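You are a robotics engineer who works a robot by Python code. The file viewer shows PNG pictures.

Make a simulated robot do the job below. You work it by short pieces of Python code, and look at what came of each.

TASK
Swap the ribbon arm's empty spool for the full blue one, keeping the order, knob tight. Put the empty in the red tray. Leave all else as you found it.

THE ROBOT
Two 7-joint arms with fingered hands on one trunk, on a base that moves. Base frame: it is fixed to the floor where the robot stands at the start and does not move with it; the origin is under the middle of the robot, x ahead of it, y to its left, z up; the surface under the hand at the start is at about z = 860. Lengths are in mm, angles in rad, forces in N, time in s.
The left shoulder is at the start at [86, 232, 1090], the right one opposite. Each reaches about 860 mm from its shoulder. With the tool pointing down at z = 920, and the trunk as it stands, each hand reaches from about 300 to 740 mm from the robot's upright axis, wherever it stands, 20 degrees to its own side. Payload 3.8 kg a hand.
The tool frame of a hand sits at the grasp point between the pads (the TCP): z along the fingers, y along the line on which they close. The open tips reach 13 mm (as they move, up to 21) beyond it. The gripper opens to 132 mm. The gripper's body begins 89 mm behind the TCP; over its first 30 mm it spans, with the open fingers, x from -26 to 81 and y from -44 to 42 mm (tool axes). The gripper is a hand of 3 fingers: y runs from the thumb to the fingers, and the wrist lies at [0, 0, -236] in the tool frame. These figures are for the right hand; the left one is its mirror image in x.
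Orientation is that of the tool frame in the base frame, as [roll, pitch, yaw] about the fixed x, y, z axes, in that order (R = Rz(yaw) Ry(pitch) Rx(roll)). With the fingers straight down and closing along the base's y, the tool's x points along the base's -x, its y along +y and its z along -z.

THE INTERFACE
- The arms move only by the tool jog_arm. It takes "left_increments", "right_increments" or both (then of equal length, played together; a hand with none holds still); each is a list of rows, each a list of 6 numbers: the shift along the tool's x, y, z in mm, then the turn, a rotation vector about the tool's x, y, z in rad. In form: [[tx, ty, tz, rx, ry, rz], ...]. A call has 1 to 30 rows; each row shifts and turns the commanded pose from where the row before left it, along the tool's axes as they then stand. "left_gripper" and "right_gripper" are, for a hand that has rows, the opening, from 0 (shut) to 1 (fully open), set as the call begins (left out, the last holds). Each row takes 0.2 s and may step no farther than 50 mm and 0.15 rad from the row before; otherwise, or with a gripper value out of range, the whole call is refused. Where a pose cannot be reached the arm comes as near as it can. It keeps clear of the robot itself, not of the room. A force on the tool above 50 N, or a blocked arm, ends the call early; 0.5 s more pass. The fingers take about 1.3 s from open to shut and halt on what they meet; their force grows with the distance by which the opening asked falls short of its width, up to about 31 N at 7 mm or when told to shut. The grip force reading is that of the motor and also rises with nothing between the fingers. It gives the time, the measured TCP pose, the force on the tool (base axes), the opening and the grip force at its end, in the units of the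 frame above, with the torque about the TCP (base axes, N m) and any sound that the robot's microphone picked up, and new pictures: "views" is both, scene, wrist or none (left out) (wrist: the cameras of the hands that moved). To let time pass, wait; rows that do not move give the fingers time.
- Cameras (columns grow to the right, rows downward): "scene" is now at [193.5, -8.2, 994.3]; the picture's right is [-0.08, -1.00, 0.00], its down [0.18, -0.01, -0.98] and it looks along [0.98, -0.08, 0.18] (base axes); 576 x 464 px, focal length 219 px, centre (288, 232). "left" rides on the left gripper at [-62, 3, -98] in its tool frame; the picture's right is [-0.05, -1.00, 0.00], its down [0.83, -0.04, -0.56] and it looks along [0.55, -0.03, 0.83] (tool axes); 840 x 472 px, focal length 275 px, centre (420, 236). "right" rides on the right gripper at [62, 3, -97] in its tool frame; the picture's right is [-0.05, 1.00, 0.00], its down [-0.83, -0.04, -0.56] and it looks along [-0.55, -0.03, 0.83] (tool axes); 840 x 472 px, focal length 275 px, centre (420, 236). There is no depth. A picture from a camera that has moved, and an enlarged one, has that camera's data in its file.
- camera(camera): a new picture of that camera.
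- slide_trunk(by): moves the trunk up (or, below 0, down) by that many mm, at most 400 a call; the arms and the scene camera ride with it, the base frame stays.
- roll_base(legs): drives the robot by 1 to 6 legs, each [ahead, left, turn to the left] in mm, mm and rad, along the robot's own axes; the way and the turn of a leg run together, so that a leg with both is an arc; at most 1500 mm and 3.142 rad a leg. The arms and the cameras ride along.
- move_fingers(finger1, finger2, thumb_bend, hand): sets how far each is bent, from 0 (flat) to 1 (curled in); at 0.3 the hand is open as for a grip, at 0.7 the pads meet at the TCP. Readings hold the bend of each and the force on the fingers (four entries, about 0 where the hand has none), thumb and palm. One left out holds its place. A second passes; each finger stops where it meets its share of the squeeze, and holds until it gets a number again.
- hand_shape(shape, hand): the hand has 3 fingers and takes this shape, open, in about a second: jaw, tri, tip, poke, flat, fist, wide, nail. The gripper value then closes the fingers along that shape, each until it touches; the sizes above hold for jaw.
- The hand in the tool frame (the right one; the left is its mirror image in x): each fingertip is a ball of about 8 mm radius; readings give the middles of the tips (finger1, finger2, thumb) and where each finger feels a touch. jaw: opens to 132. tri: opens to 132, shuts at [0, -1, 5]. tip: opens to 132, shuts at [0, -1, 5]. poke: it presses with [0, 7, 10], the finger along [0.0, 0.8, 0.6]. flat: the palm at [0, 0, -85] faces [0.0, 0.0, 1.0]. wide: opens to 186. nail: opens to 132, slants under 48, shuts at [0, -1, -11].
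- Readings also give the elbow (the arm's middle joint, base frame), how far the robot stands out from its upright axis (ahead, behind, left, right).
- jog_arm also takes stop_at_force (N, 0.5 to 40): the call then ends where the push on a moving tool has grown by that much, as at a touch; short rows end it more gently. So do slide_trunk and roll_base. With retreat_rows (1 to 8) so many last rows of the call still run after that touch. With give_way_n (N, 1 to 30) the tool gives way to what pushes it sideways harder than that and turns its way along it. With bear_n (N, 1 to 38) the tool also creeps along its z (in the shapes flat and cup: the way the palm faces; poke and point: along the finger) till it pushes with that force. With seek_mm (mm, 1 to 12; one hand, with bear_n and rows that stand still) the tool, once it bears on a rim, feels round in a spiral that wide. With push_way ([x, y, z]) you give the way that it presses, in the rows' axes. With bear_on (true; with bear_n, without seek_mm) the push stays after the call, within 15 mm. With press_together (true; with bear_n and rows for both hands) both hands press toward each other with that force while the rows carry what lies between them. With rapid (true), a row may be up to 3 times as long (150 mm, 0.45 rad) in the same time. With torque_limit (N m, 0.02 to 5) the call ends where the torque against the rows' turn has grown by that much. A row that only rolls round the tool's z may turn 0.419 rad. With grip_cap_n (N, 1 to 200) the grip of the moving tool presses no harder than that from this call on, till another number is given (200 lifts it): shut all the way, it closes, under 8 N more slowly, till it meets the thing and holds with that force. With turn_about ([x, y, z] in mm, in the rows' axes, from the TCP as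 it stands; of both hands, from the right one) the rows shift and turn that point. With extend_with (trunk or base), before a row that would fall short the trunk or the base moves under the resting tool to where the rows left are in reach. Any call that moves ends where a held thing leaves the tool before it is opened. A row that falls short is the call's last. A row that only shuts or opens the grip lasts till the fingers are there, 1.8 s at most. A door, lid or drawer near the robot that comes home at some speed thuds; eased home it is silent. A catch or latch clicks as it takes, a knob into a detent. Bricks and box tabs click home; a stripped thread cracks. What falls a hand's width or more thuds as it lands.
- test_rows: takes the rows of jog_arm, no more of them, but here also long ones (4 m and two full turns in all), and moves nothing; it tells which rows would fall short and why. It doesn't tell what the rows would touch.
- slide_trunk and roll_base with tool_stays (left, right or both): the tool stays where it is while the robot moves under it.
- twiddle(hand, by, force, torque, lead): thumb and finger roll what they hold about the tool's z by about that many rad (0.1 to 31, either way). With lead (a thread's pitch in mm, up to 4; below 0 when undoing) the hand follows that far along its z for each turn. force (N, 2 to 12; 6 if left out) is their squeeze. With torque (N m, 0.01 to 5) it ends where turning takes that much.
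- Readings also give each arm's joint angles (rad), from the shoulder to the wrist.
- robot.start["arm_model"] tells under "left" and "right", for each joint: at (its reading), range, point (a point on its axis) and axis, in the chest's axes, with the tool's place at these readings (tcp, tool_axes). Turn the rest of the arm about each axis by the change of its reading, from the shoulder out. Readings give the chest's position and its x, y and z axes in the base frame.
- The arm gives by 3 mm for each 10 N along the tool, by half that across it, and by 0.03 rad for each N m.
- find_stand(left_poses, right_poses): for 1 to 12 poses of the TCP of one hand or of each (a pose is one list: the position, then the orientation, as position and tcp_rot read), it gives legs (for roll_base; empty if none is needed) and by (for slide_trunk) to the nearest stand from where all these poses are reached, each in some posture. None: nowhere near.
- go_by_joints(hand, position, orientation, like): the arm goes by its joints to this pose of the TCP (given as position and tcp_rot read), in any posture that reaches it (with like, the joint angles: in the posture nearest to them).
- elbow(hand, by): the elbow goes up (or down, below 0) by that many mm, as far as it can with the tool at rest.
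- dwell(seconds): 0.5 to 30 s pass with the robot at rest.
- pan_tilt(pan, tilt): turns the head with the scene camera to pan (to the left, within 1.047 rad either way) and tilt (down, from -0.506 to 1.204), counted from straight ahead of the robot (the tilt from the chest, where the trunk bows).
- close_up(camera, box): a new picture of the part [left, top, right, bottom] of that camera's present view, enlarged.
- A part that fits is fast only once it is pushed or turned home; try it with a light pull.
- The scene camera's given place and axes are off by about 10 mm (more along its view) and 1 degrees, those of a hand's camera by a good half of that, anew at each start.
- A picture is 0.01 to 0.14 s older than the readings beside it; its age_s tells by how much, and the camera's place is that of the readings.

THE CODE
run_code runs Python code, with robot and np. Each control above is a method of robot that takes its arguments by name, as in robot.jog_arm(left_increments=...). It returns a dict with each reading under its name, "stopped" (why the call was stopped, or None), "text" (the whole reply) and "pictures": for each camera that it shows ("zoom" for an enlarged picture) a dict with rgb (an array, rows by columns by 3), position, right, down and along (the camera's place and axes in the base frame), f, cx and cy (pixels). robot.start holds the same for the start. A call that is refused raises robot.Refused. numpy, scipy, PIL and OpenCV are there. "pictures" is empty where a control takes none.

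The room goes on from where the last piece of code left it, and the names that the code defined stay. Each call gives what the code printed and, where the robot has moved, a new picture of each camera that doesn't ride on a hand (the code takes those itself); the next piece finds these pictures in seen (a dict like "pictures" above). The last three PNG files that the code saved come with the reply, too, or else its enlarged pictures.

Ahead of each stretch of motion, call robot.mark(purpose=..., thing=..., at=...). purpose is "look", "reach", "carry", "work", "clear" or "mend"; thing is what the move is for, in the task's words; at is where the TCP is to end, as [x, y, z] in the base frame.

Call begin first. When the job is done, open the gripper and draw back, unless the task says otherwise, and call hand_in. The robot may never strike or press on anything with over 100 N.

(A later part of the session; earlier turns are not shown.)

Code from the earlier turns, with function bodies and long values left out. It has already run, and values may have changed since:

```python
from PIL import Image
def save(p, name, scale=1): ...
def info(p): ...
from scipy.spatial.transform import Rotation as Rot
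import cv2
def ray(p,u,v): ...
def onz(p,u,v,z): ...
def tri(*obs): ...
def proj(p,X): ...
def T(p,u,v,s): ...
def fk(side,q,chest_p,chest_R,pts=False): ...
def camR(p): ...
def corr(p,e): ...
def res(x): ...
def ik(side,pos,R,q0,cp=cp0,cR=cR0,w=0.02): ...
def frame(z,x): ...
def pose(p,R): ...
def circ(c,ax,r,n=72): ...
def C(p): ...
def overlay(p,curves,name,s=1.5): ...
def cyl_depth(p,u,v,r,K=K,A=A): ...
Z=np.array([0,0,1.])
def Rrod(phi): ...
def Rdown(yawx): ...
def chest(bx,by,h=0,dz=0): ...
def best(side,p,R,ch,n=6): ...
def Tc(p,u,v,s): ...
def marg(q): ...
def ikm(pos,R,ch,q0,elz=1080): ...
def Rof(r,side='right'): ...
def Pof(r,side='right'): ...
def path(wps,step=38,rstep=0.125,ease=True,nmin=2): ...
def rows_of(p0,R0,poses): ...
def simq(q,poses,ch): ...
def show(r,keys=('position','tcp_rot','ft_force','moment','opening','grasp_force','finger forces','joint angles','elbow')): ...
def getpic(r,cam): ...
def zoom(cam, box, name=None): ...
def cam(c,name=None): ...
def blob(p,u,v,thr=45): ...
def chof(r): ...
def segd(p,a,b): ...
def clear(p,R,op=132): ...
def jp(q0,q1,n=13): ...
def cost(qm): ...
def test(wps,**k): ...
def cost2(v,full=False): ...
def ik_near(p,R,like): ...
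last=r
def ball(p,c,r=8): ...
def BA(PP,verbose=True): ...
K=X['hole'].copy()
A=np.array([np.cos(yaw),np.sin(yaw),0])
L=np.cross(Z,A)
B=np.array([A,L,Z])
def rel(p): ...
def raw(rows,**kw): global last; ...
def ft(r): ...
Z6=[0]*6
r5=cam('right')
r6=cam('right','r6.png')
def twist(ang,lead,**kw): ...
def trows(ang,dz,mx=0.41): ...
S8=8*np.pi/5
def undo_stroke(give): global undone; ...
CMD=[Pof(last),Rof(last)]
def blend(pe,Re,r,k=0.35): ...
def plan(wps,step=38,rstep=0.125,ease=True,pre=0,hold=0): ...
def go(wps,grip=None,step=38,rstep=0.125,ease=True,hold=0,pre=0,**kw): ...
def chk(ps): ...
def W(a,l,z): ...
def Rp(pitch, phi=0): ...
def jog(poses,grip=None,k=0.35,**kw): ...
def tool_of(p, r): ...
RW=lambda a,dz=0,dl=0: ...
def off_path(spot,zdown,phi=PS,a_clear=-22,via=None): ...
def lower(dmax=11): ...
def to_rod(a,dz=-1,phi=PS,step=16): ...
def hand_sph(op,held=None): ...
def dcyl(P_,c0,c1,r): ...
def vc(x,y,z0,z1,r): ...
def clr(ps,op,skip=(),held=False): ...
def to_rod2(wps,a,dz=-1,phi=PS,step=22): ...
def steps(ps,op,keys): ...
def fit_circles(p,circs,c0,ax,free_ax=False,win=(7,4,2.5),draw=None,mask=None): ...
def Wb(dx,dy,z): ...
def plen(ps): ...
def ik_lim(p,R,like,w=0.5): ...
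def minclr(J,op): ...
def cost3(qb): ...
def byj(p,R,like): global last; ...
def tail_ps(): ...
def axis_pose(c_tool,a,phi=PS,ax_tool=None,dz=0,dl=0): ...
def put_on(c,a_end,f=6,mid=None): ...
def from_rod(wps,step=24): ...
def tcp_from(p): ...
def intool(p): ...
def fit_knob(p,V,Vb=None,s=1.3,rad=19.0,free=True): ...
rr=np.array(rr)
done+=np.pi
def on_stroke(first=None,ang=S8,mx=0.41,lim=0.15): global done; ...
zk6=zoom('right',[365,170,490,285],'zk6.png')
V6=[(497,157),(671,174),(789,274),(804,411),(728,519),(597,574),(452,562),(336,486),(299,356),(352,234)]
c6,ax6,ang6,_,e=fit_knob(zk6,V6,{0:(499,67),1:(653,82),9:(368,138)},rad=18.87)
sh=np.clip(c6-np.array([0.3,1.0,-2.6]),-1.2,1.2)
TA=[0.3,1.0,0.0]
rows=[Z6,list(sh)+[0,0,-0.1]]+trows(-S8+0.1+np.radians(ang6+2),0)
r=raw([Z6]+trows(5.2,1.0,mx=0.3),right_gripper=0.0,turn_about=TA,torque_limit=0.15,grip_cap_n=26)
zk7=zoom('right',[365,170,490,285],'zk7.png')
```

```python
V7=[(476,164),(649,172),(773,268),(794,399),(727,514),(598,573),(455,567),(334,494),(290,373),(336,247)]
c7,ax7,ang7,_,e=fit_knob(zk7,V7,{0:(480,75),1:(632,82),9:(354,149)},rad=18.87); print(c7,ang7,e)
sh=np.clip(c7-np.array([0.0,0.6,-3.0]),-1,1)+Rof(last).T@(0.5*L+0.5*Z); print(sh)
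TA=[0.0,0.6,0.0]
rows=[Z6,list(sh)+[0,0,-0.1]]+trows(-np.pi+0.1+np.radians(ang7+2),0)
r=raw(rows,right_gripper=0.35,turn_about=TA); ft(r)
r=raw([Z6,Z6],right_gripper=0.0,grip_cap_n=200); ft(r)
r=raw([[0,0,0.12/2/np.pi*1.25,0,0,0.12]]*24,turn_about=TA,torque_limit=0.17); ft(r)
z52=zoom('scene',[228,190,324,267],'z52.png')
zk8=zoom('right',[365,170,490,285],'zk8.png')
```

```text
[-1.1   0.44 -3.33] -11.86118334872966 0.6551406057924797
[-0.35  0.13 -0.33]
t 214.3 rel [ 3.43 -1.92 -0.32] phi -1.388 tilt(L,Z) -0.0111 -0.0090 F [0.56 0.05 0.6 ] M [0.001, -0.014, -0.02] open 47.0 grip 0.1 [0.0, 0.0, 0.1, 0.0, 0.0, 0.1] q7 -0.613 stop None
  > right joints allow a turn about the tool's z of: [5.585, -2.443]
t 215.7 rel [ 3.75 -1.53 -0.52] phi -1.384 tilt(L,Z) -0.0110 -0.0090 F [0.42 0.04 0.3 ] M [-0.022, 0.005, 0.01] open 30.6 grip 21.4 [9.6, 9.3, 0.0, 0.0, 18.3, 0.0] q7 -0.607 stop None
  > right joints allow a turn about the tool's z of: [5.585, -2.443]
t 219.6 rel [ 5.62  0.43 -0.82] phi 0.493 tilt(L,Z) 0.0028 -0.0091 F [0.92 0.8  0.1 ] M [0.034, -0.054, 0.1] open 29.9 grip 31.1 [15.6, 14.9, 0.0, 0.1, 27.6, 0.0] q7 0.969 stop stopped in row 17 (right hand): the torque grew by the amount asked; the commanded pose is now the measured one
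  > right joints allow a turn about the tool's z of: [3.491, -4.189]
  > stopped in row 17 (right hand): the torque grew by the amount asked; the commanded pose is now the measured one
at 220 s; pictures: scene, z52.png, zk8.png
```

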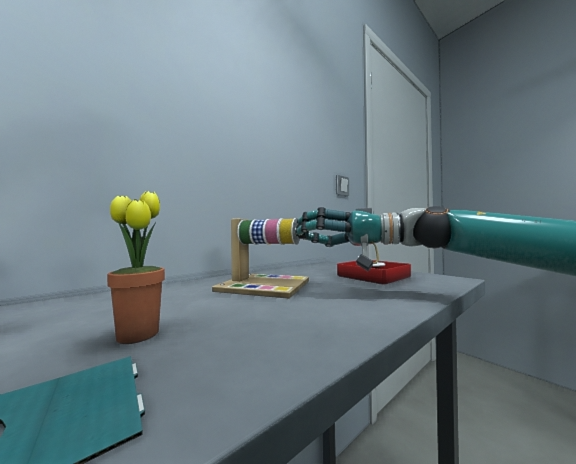

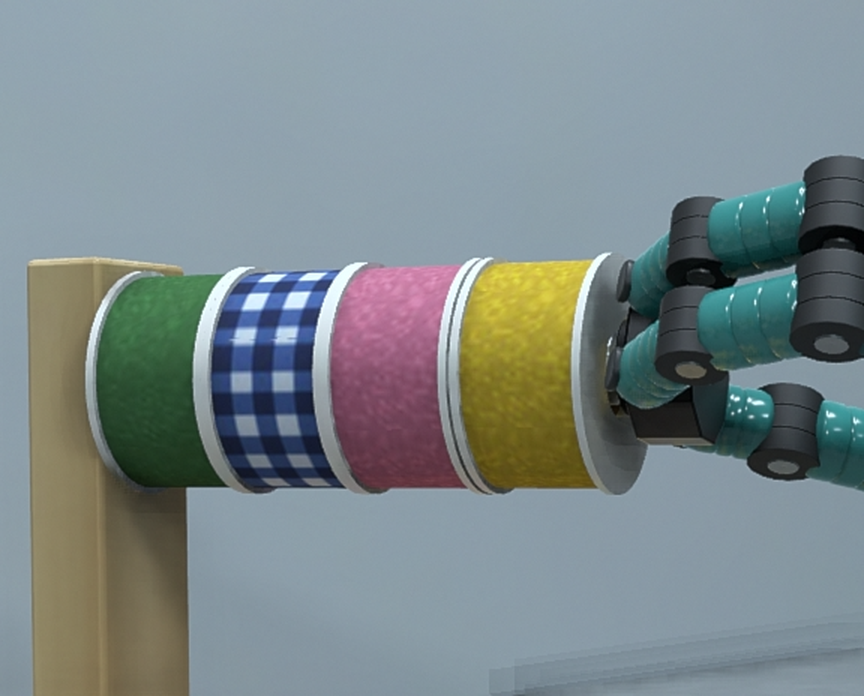

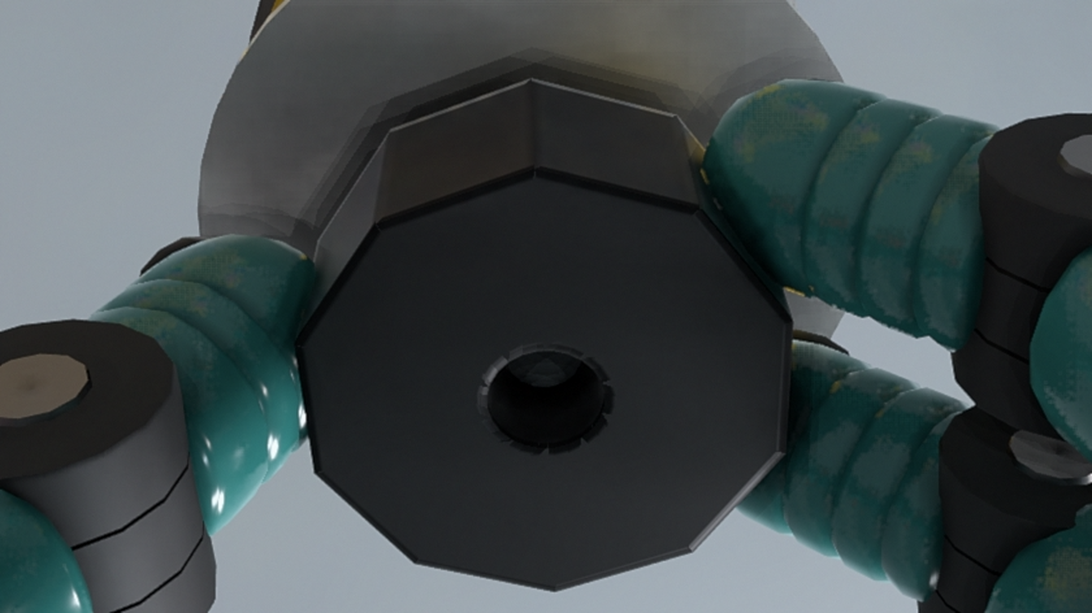

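```python
robot.mark(purpose='work', thing='the knob: tighten it', at=(K+4*A).tolist())
for i in range(6):
    r=raw([[0,0,0,0,0,0.025]]*2+[Z6],torque_limit=0.55); ft(r)
    m=-(B@np.array(r['right_moment']))[0]
    if m>0.36 or r['stopped']: break
zk9=zoom('right',[365,170,490,285],'zk9.png')
```

```text
t 220.2 rel [ 5.69  0.36 -1.12] phi 0.539 tilt(L,Z) 0.0038 -0.0047 F [ 0.84  3.07 -0.9 ] M [-0.205, -0.013, 0.12] open 29.9 grip 31.0 [16.2, 15.2, 0.1, 0.0, 29.1, 0.0] q7 0.998 stop None
  > right joints allow a turn about the tool's z of: [3.665, -4.363]
t 221.2 rel [ 5.76  0.44 -1.22] phi 0.586 tilt(L,Z) 0.0055 -0.0034 F [ 0.7   3.05 -0.3 ] M [-0.29, -0.085, 0.09] open 30.0 grip 31.4 [16.4, 15.3, 0.0, 0.0, 29.3, 0.0] q7 1.026 stop None
  > right joints allow a turn about the tool's z of: [3.491, -4.363]
t 221.8 rel [ 5.67  0.65 -1.12] phi 0.637 tilt(L,Z) -0.0002 -0.0102 F [1.8  1.24 0.6 ] M [-0.257, -0.06, 0.07] open 30.0 grip 30.5 [15.8, 15.2, 0.0, 0.1, 29.7, 0.1] q7 1.068 stop None
  > right joints allow a turn about the tool's z of: [3.316, -4.363]
t 222.5 rel [ 4.01 -0.58 -1.92] phi 0.685 tilt(L,Z) 0.0042 -0.0077 F [-0.52  3.15 -0.1 ] M [-0.357, -0.056, 0.07] open 30.1 grip 31.0 [16.2, 14.9, 0.1, 0.0, 28.0, 0.0] q7 1.098 stop None
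  > right joints allow a turn about the tool's z of: [3.316, -4.538]
t 223.3 rel [ 5.07  2.44 -2.12] phi 0.734 tilt(L,Z) 0.0051 -0.0095 F [-0.77  5.04  0.1 ] M [-0.184, -0.082, 0.08] open 29.7 grip 30.8 [14.6, 15.8, 0.0, 0.1, 23.9, 0.0] q7 1.133 stop None
  > right joints allow a turn about the tool's z of: [3.316, -4.538]
t 224.1 rel [ 5.15  3.01 -2.42] phi 0.784 tilt(L,Z) 0.0066 -0.0051 F [-0.75  4.76 -0.4 ] M [-0.325, -0.017, 0.02] open 29.6 grip 30.4 [14.4, 16.0, 0.0, 0.0, 22.8, 0.1] q7 1.159 stop None
  > right joints allow a turn about the tool's z of: [3.142, -4.538]
at 224 s; pictures: scene, zk9.png
```

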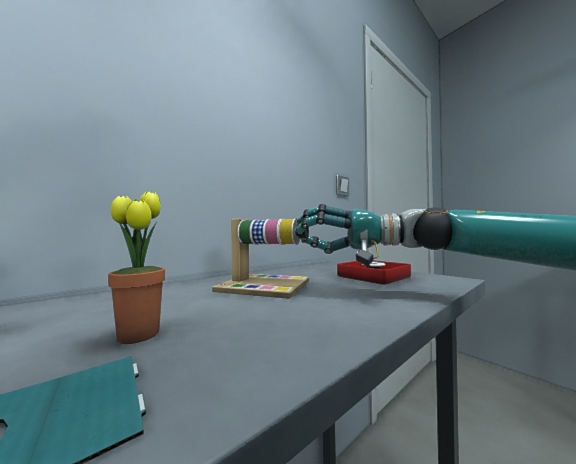

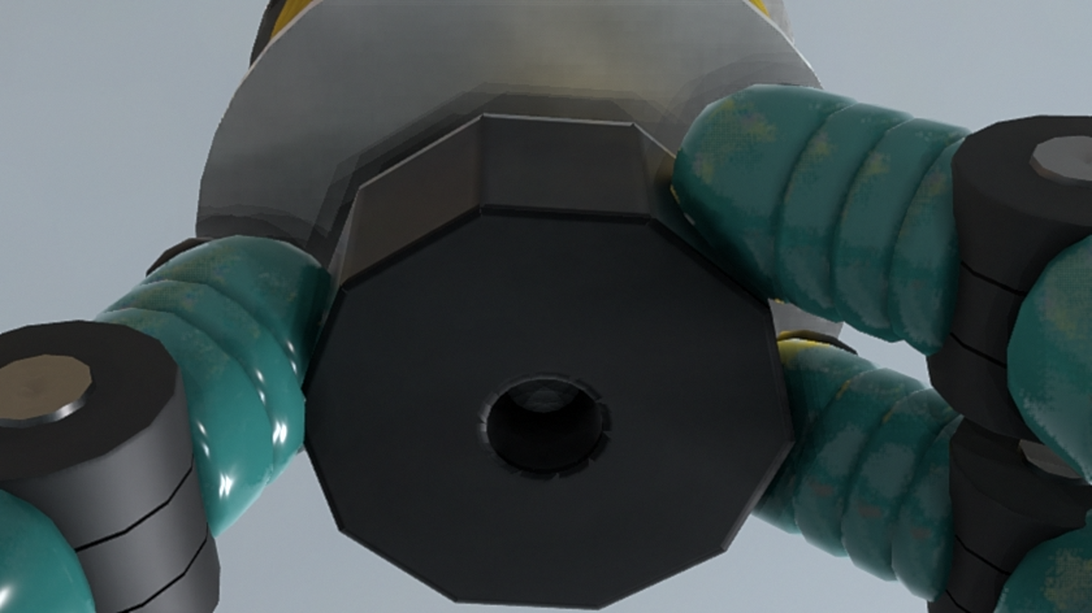

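```python
def phi_of(R): M=Rrod(0).T@R; return np.degrees(np.arctan2(M[1,0],M[0,0]))
# angle as found (stand frame, same sense as phi)
d=rr-rr.mean(0); F0=B@Rrod(0); a0=np.degrees(np.arctan2(d@F0[:,1],d@F0[:,0])); print('as found',np.round((a0+18)%36-18,1), ((a0+18)%36-18).mean())
V8=[(536,167),(698,209),(792,319),(786,453),(692,552),(554,591),(416,563),(314,473),(298,344),(377,223)]
V9=[(481,205),(650,214),(770,308),(795,439),(726,551),(600,609),(459,602),(340,531),(303,411),(341,286)]
for nm,p,V_ in (('first touch',zk8,V8),('now',zk9,V9)):
    c,ax,ang,_,e=fit_knob(p,V_,rad=18.87); pp,RR=tcp_from(p); print(nm,c,round(ang,1),round(e,2),'abs angle',round((phi_of(RR)+ang+18)%36-18,1),'face',rel(pp+RR@c))
im=np.hstack([cv2.resize(x['rgb'][165:290,365:495],None,fx=4,fy=4,interpolation=cv2.INTER_CUBIC) for x in (r5,r6)])
Image.fromarray(np.clip(im.astype(float)*1.8,0,255).astype(np.uint8)).save('cmp.png')
```

```text
as found [ 0.3  0.1 -0.2  1.  -0.   0.9  1.3  1.1  1.7  1.7] 0.7877135389092107
first touch [-2.11  0.64 -3.43] -0.4 0.56 abs angle -8.2 face [0.19 0.45 1.44]
now [-4.66  0.57 -3.16] -11.9 0.86 abs angle -3.1 face [1.58 0.59 1.31]
at 224 s; pictures: cmp.png
```

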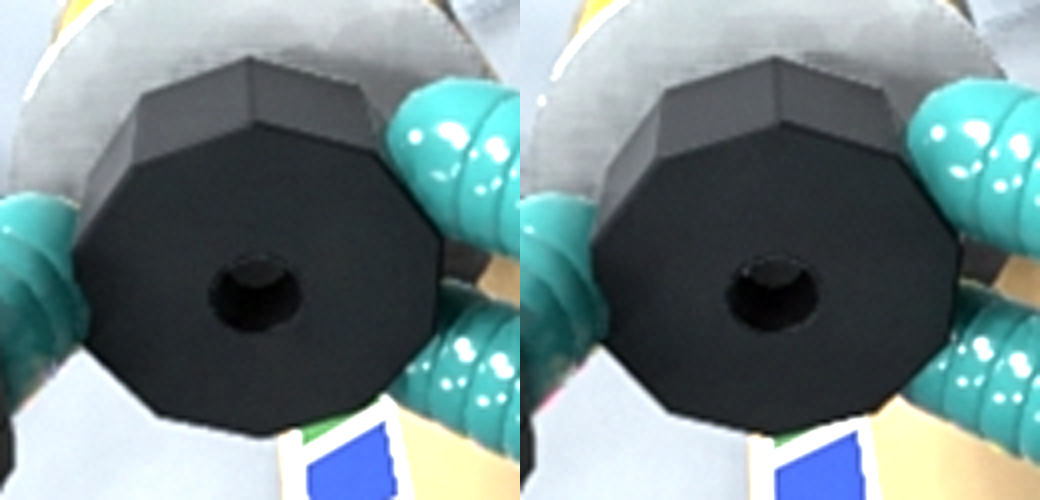

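```python
# commanded pose now: where the torque stop left it, plus the 0.3 rad turned since
CMD[0]=RW(5.5,-0.9,0.4); CMD[1]=Rot.from_rotvec(A*0.3).as_matrix()@Rrod(0.493)
CMD[1]=Rot.from_rotvec(0.5*Rot.from_matrix(Rof(last)@CMD[1].T).as_rotvec()).as_matrix()@CMD[1]
Rt=Rrod(np.radians(32.9-3)); pt=RW(0.5,0.5,0.3)-Rt@np.array([-0.7,0.6,-3.4])
r=jog([tuple(CMD)]+path([tuple(CMD),(pt,Rt)],rstep=0.1,ease=False),grip=0.35)
r=raw([Z6,Z6,Z6],right_gripper=0.0); ft(r)
zk10=zoom('right',[365,170,490,285],'zk10.png')
r=raw([[0,0,0,0,0,a] for a in (0.05,0.08,0.08,0.05)],torque_limit=0.5,turn_about=[-0.7,0.6,0]); ft(r)
zk11=zoom('right',[365,170,490,285],'zk11.png')
```

```text
t 227.0 n=4 pos [623.3 -64.4 982.5] rel [ 2.04 -1.55 -2.42] err [-1.86 -1.68 -2.02] [ 5.  8. -6.] 
   F [ 0.28  0.03 -0.6 ] M [-0.03 -0.01 -0.01] open 45.1 [0.1, 0.0, 0.0, 0.1, 0.0, 0.0] q [ 0.27  1.18  0.29  1.9  -0.79  0.46  0.99] el [144.9, -261.5, 939.0] stop None
t 228.7 rel [ 1.83 -0.86 -2.02] phi 0.527 tilt(L,Z) -0.0063 -0.0081 F [ 2.12 -2.78  0.2 ] M [-0.046, -0.04, 0.01] open 28.0 grip 30.9 [11.7, 12.5, 0.0, 0.1, 26.0, 0.1] q7 0.984 stop None
  > right joints allow a turn about the tool's z of: [3.491, -4.363]
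t 229.9 rel [ 1.99 -3.19 -2.82] phi 0.625 tilt(L,Z) -0.0019 0.0011 F [ 1.74 -2.6  -0.1 ] M [-0.33, -0.039, 0.07] open 28.6 grip 30.9 [18.1, 13.5, 0.0, 0.0, 32.7, 0.0] q7 1.038 stop stopped in row 4 (right hand): the torque grew by the amount asked; the commanded pose is now the measured one
  > right joints allow a turn about the tool's z of: [3.316, -4.363]
  > stopped in row 4 (right hand): the torque grew by the amount asked; the commanded pose is now the measured one
at 230 s; pictures: scene, zk10.png, zk11.png
```

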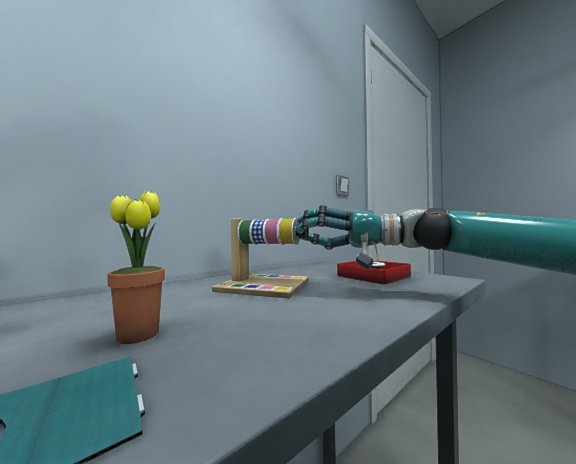

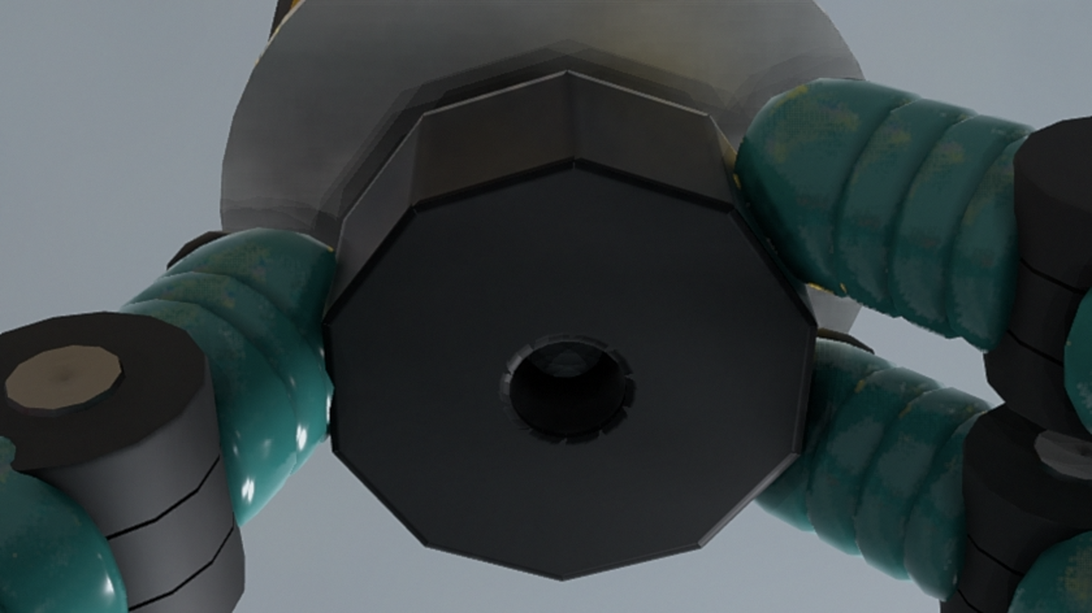

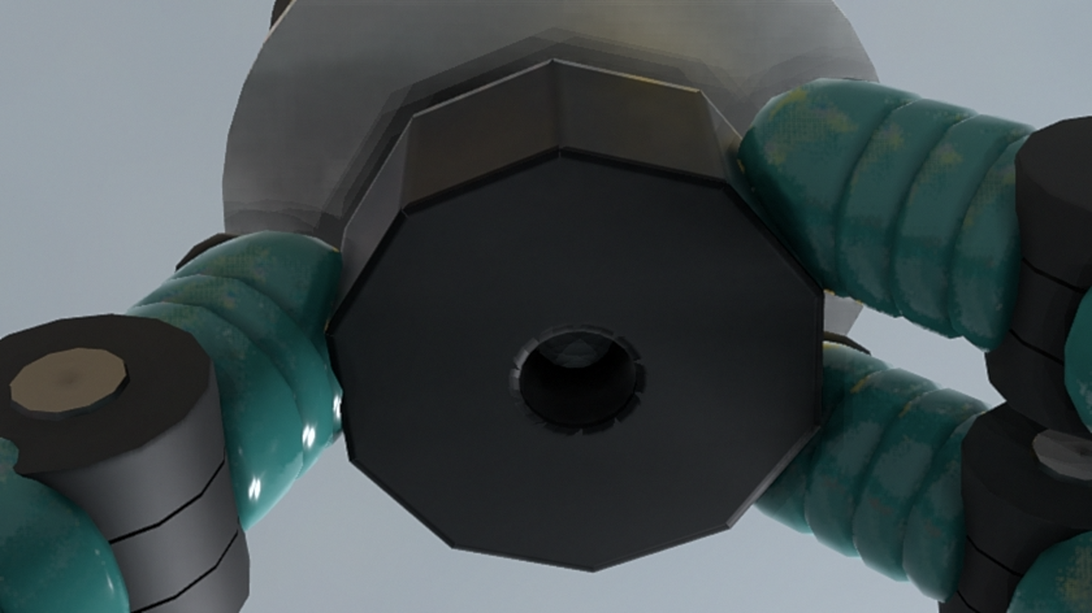

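```python
V10=[(574,158),(732,205),(816,322),(801,455),(700,548),(563,580),(425,546),(333,452),(324,321),(412,206)]
V11=[(559,147),(723,180),(823,290),(821,425),(730,528),(595,572),(452,548),(349,461),(327,332),(402,209)]
for nm,p,V_ in (('before',zk10,V10),('after',zk11,V11)):
    c,ax,ang,_,e=fit_knob(p,V_,rad=18.87); pp,RR=tcp_from(p); print(nm,'abs angle',round((phi_of(RR)+ang+18)%36-18,1),'face',rel(pp+RR@c))
CMD[0],CMD[1]=Pof(last),Rof(last)
end=W(-110,-15,1040)
ps=[tuple(CMD)]+path([tuple(CMD),(CMD[0]-28*A,CMD[1]),(W(-75,-6,1005),Rp(0.12,0.6)),(end,Rp(0.25,0.55))],step=28)
clr(ps,90,skip=('knob',))
if chk(ps):
    robot.mark(purpose='clear', thing='the knob', at=end.tolist())
    r=jog(ps,grip=0.8)
    r22=cam('right','r22.png')
    z53=zoom('scene',[205,195,335,305],'z53.png')
    z54=zoom('scene',[326,228,422,305],'z54.png')
```

```text
before abs angle -3.2 face [ 1.13 -0.49  1.  ]
after abs angle -3.0 face [ 0.37 -0.94  0.74]
{'stud': (37, 0.0), 'rod': (35, 0.0), 'yellow': (17, 0.0)}
7 every row is in reach
t 233.1 n=7 pos [ 546.  -143.3 1041.5] rel [-107.78  -13.36   56.58] err [2.22 1.64 1.5 ] [16.  5. -1.] 
   F [-0.03  1.06  0.  ] M [-0.01 -0.03 -0.01] open 104.9 [0.1, 0.1, 0.1, 0.0, 0.0, 0.0] q [-0.24  1.35  0.9   1.89 -0.73  0.77  1.22] el [77.5, -288.4, 1031.2] stop None
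at 233 s; pictures: scene, r22.png, z53.png, z54.png
```

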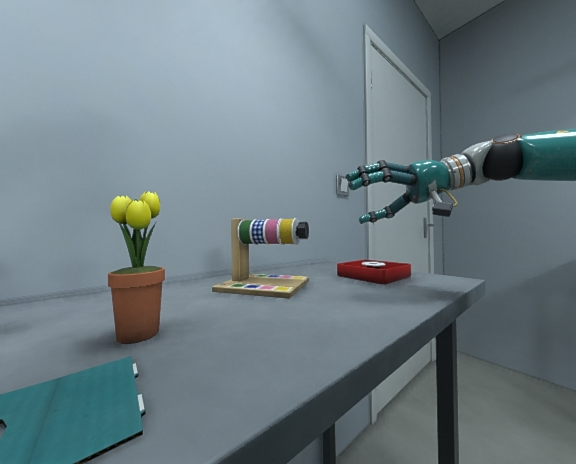

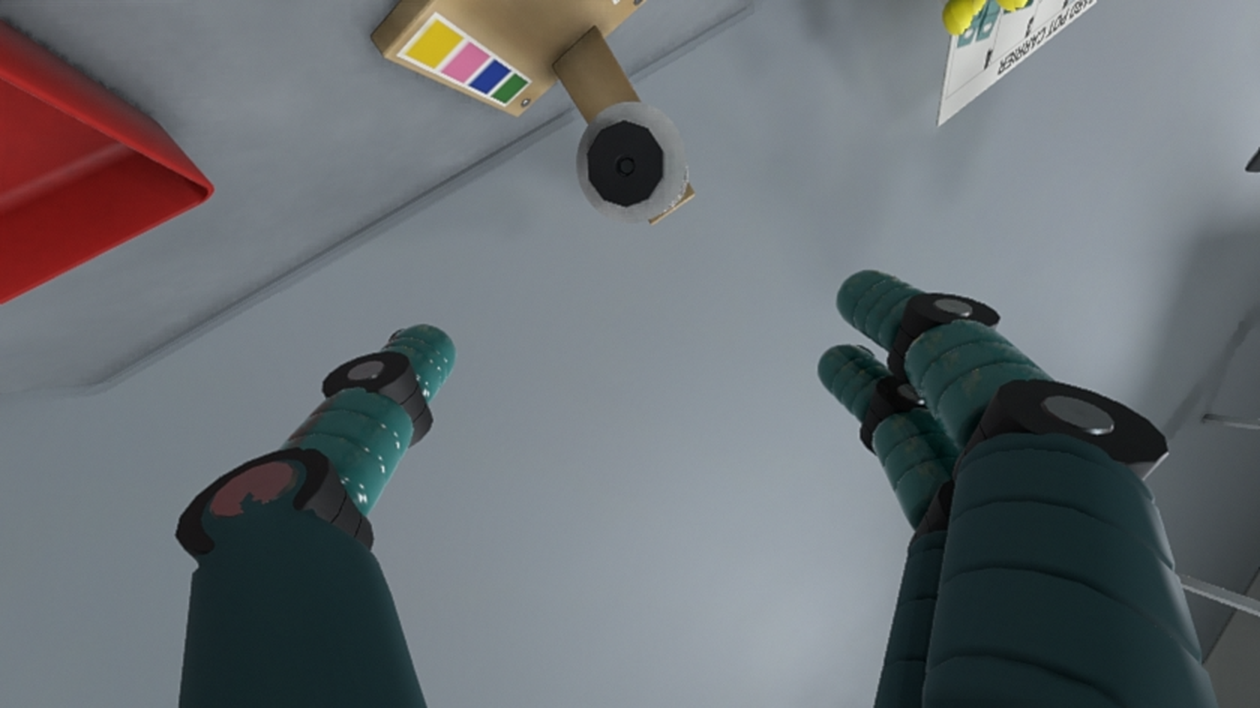

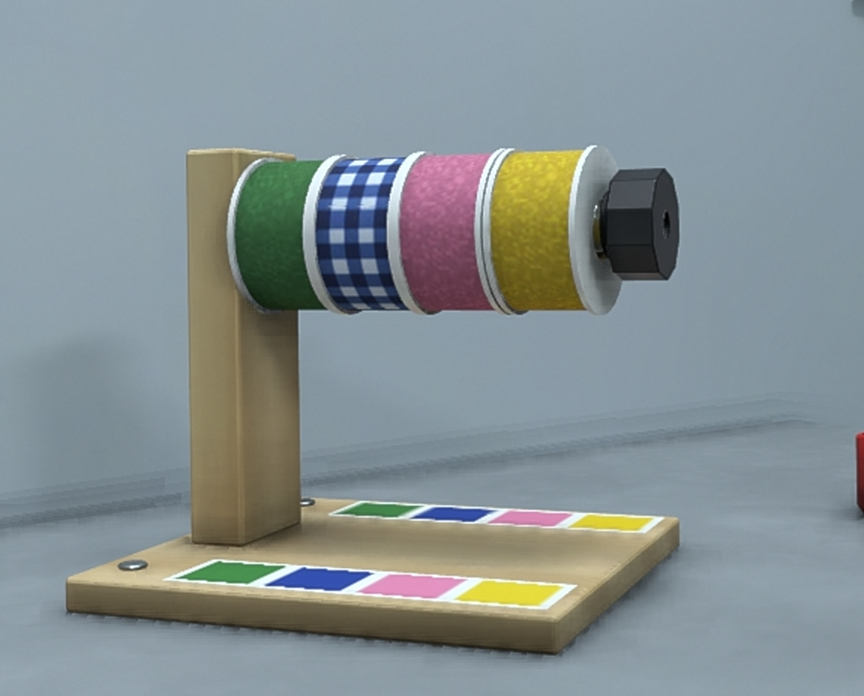

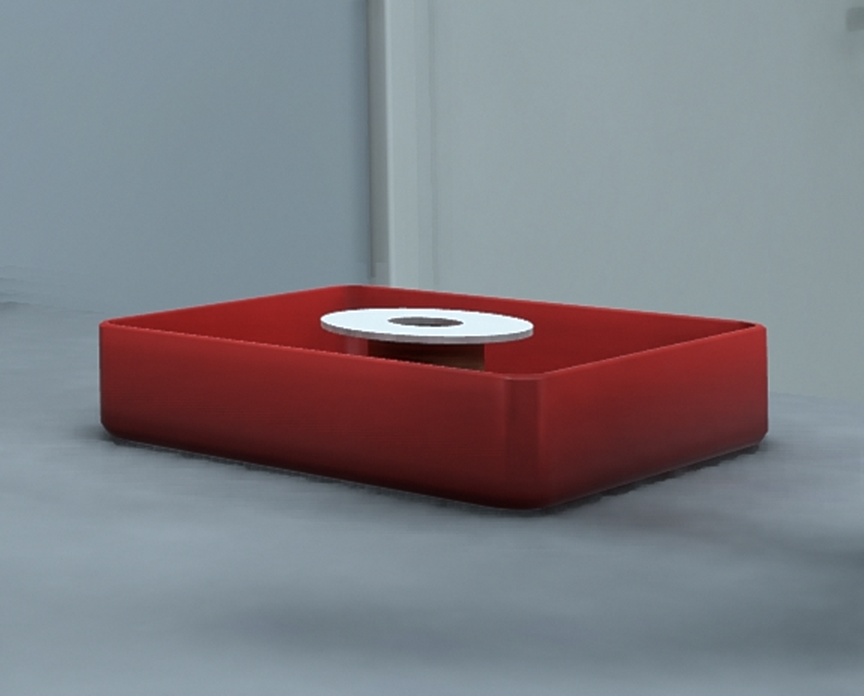

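Request:
hand_in()

```text
Handed in.
```

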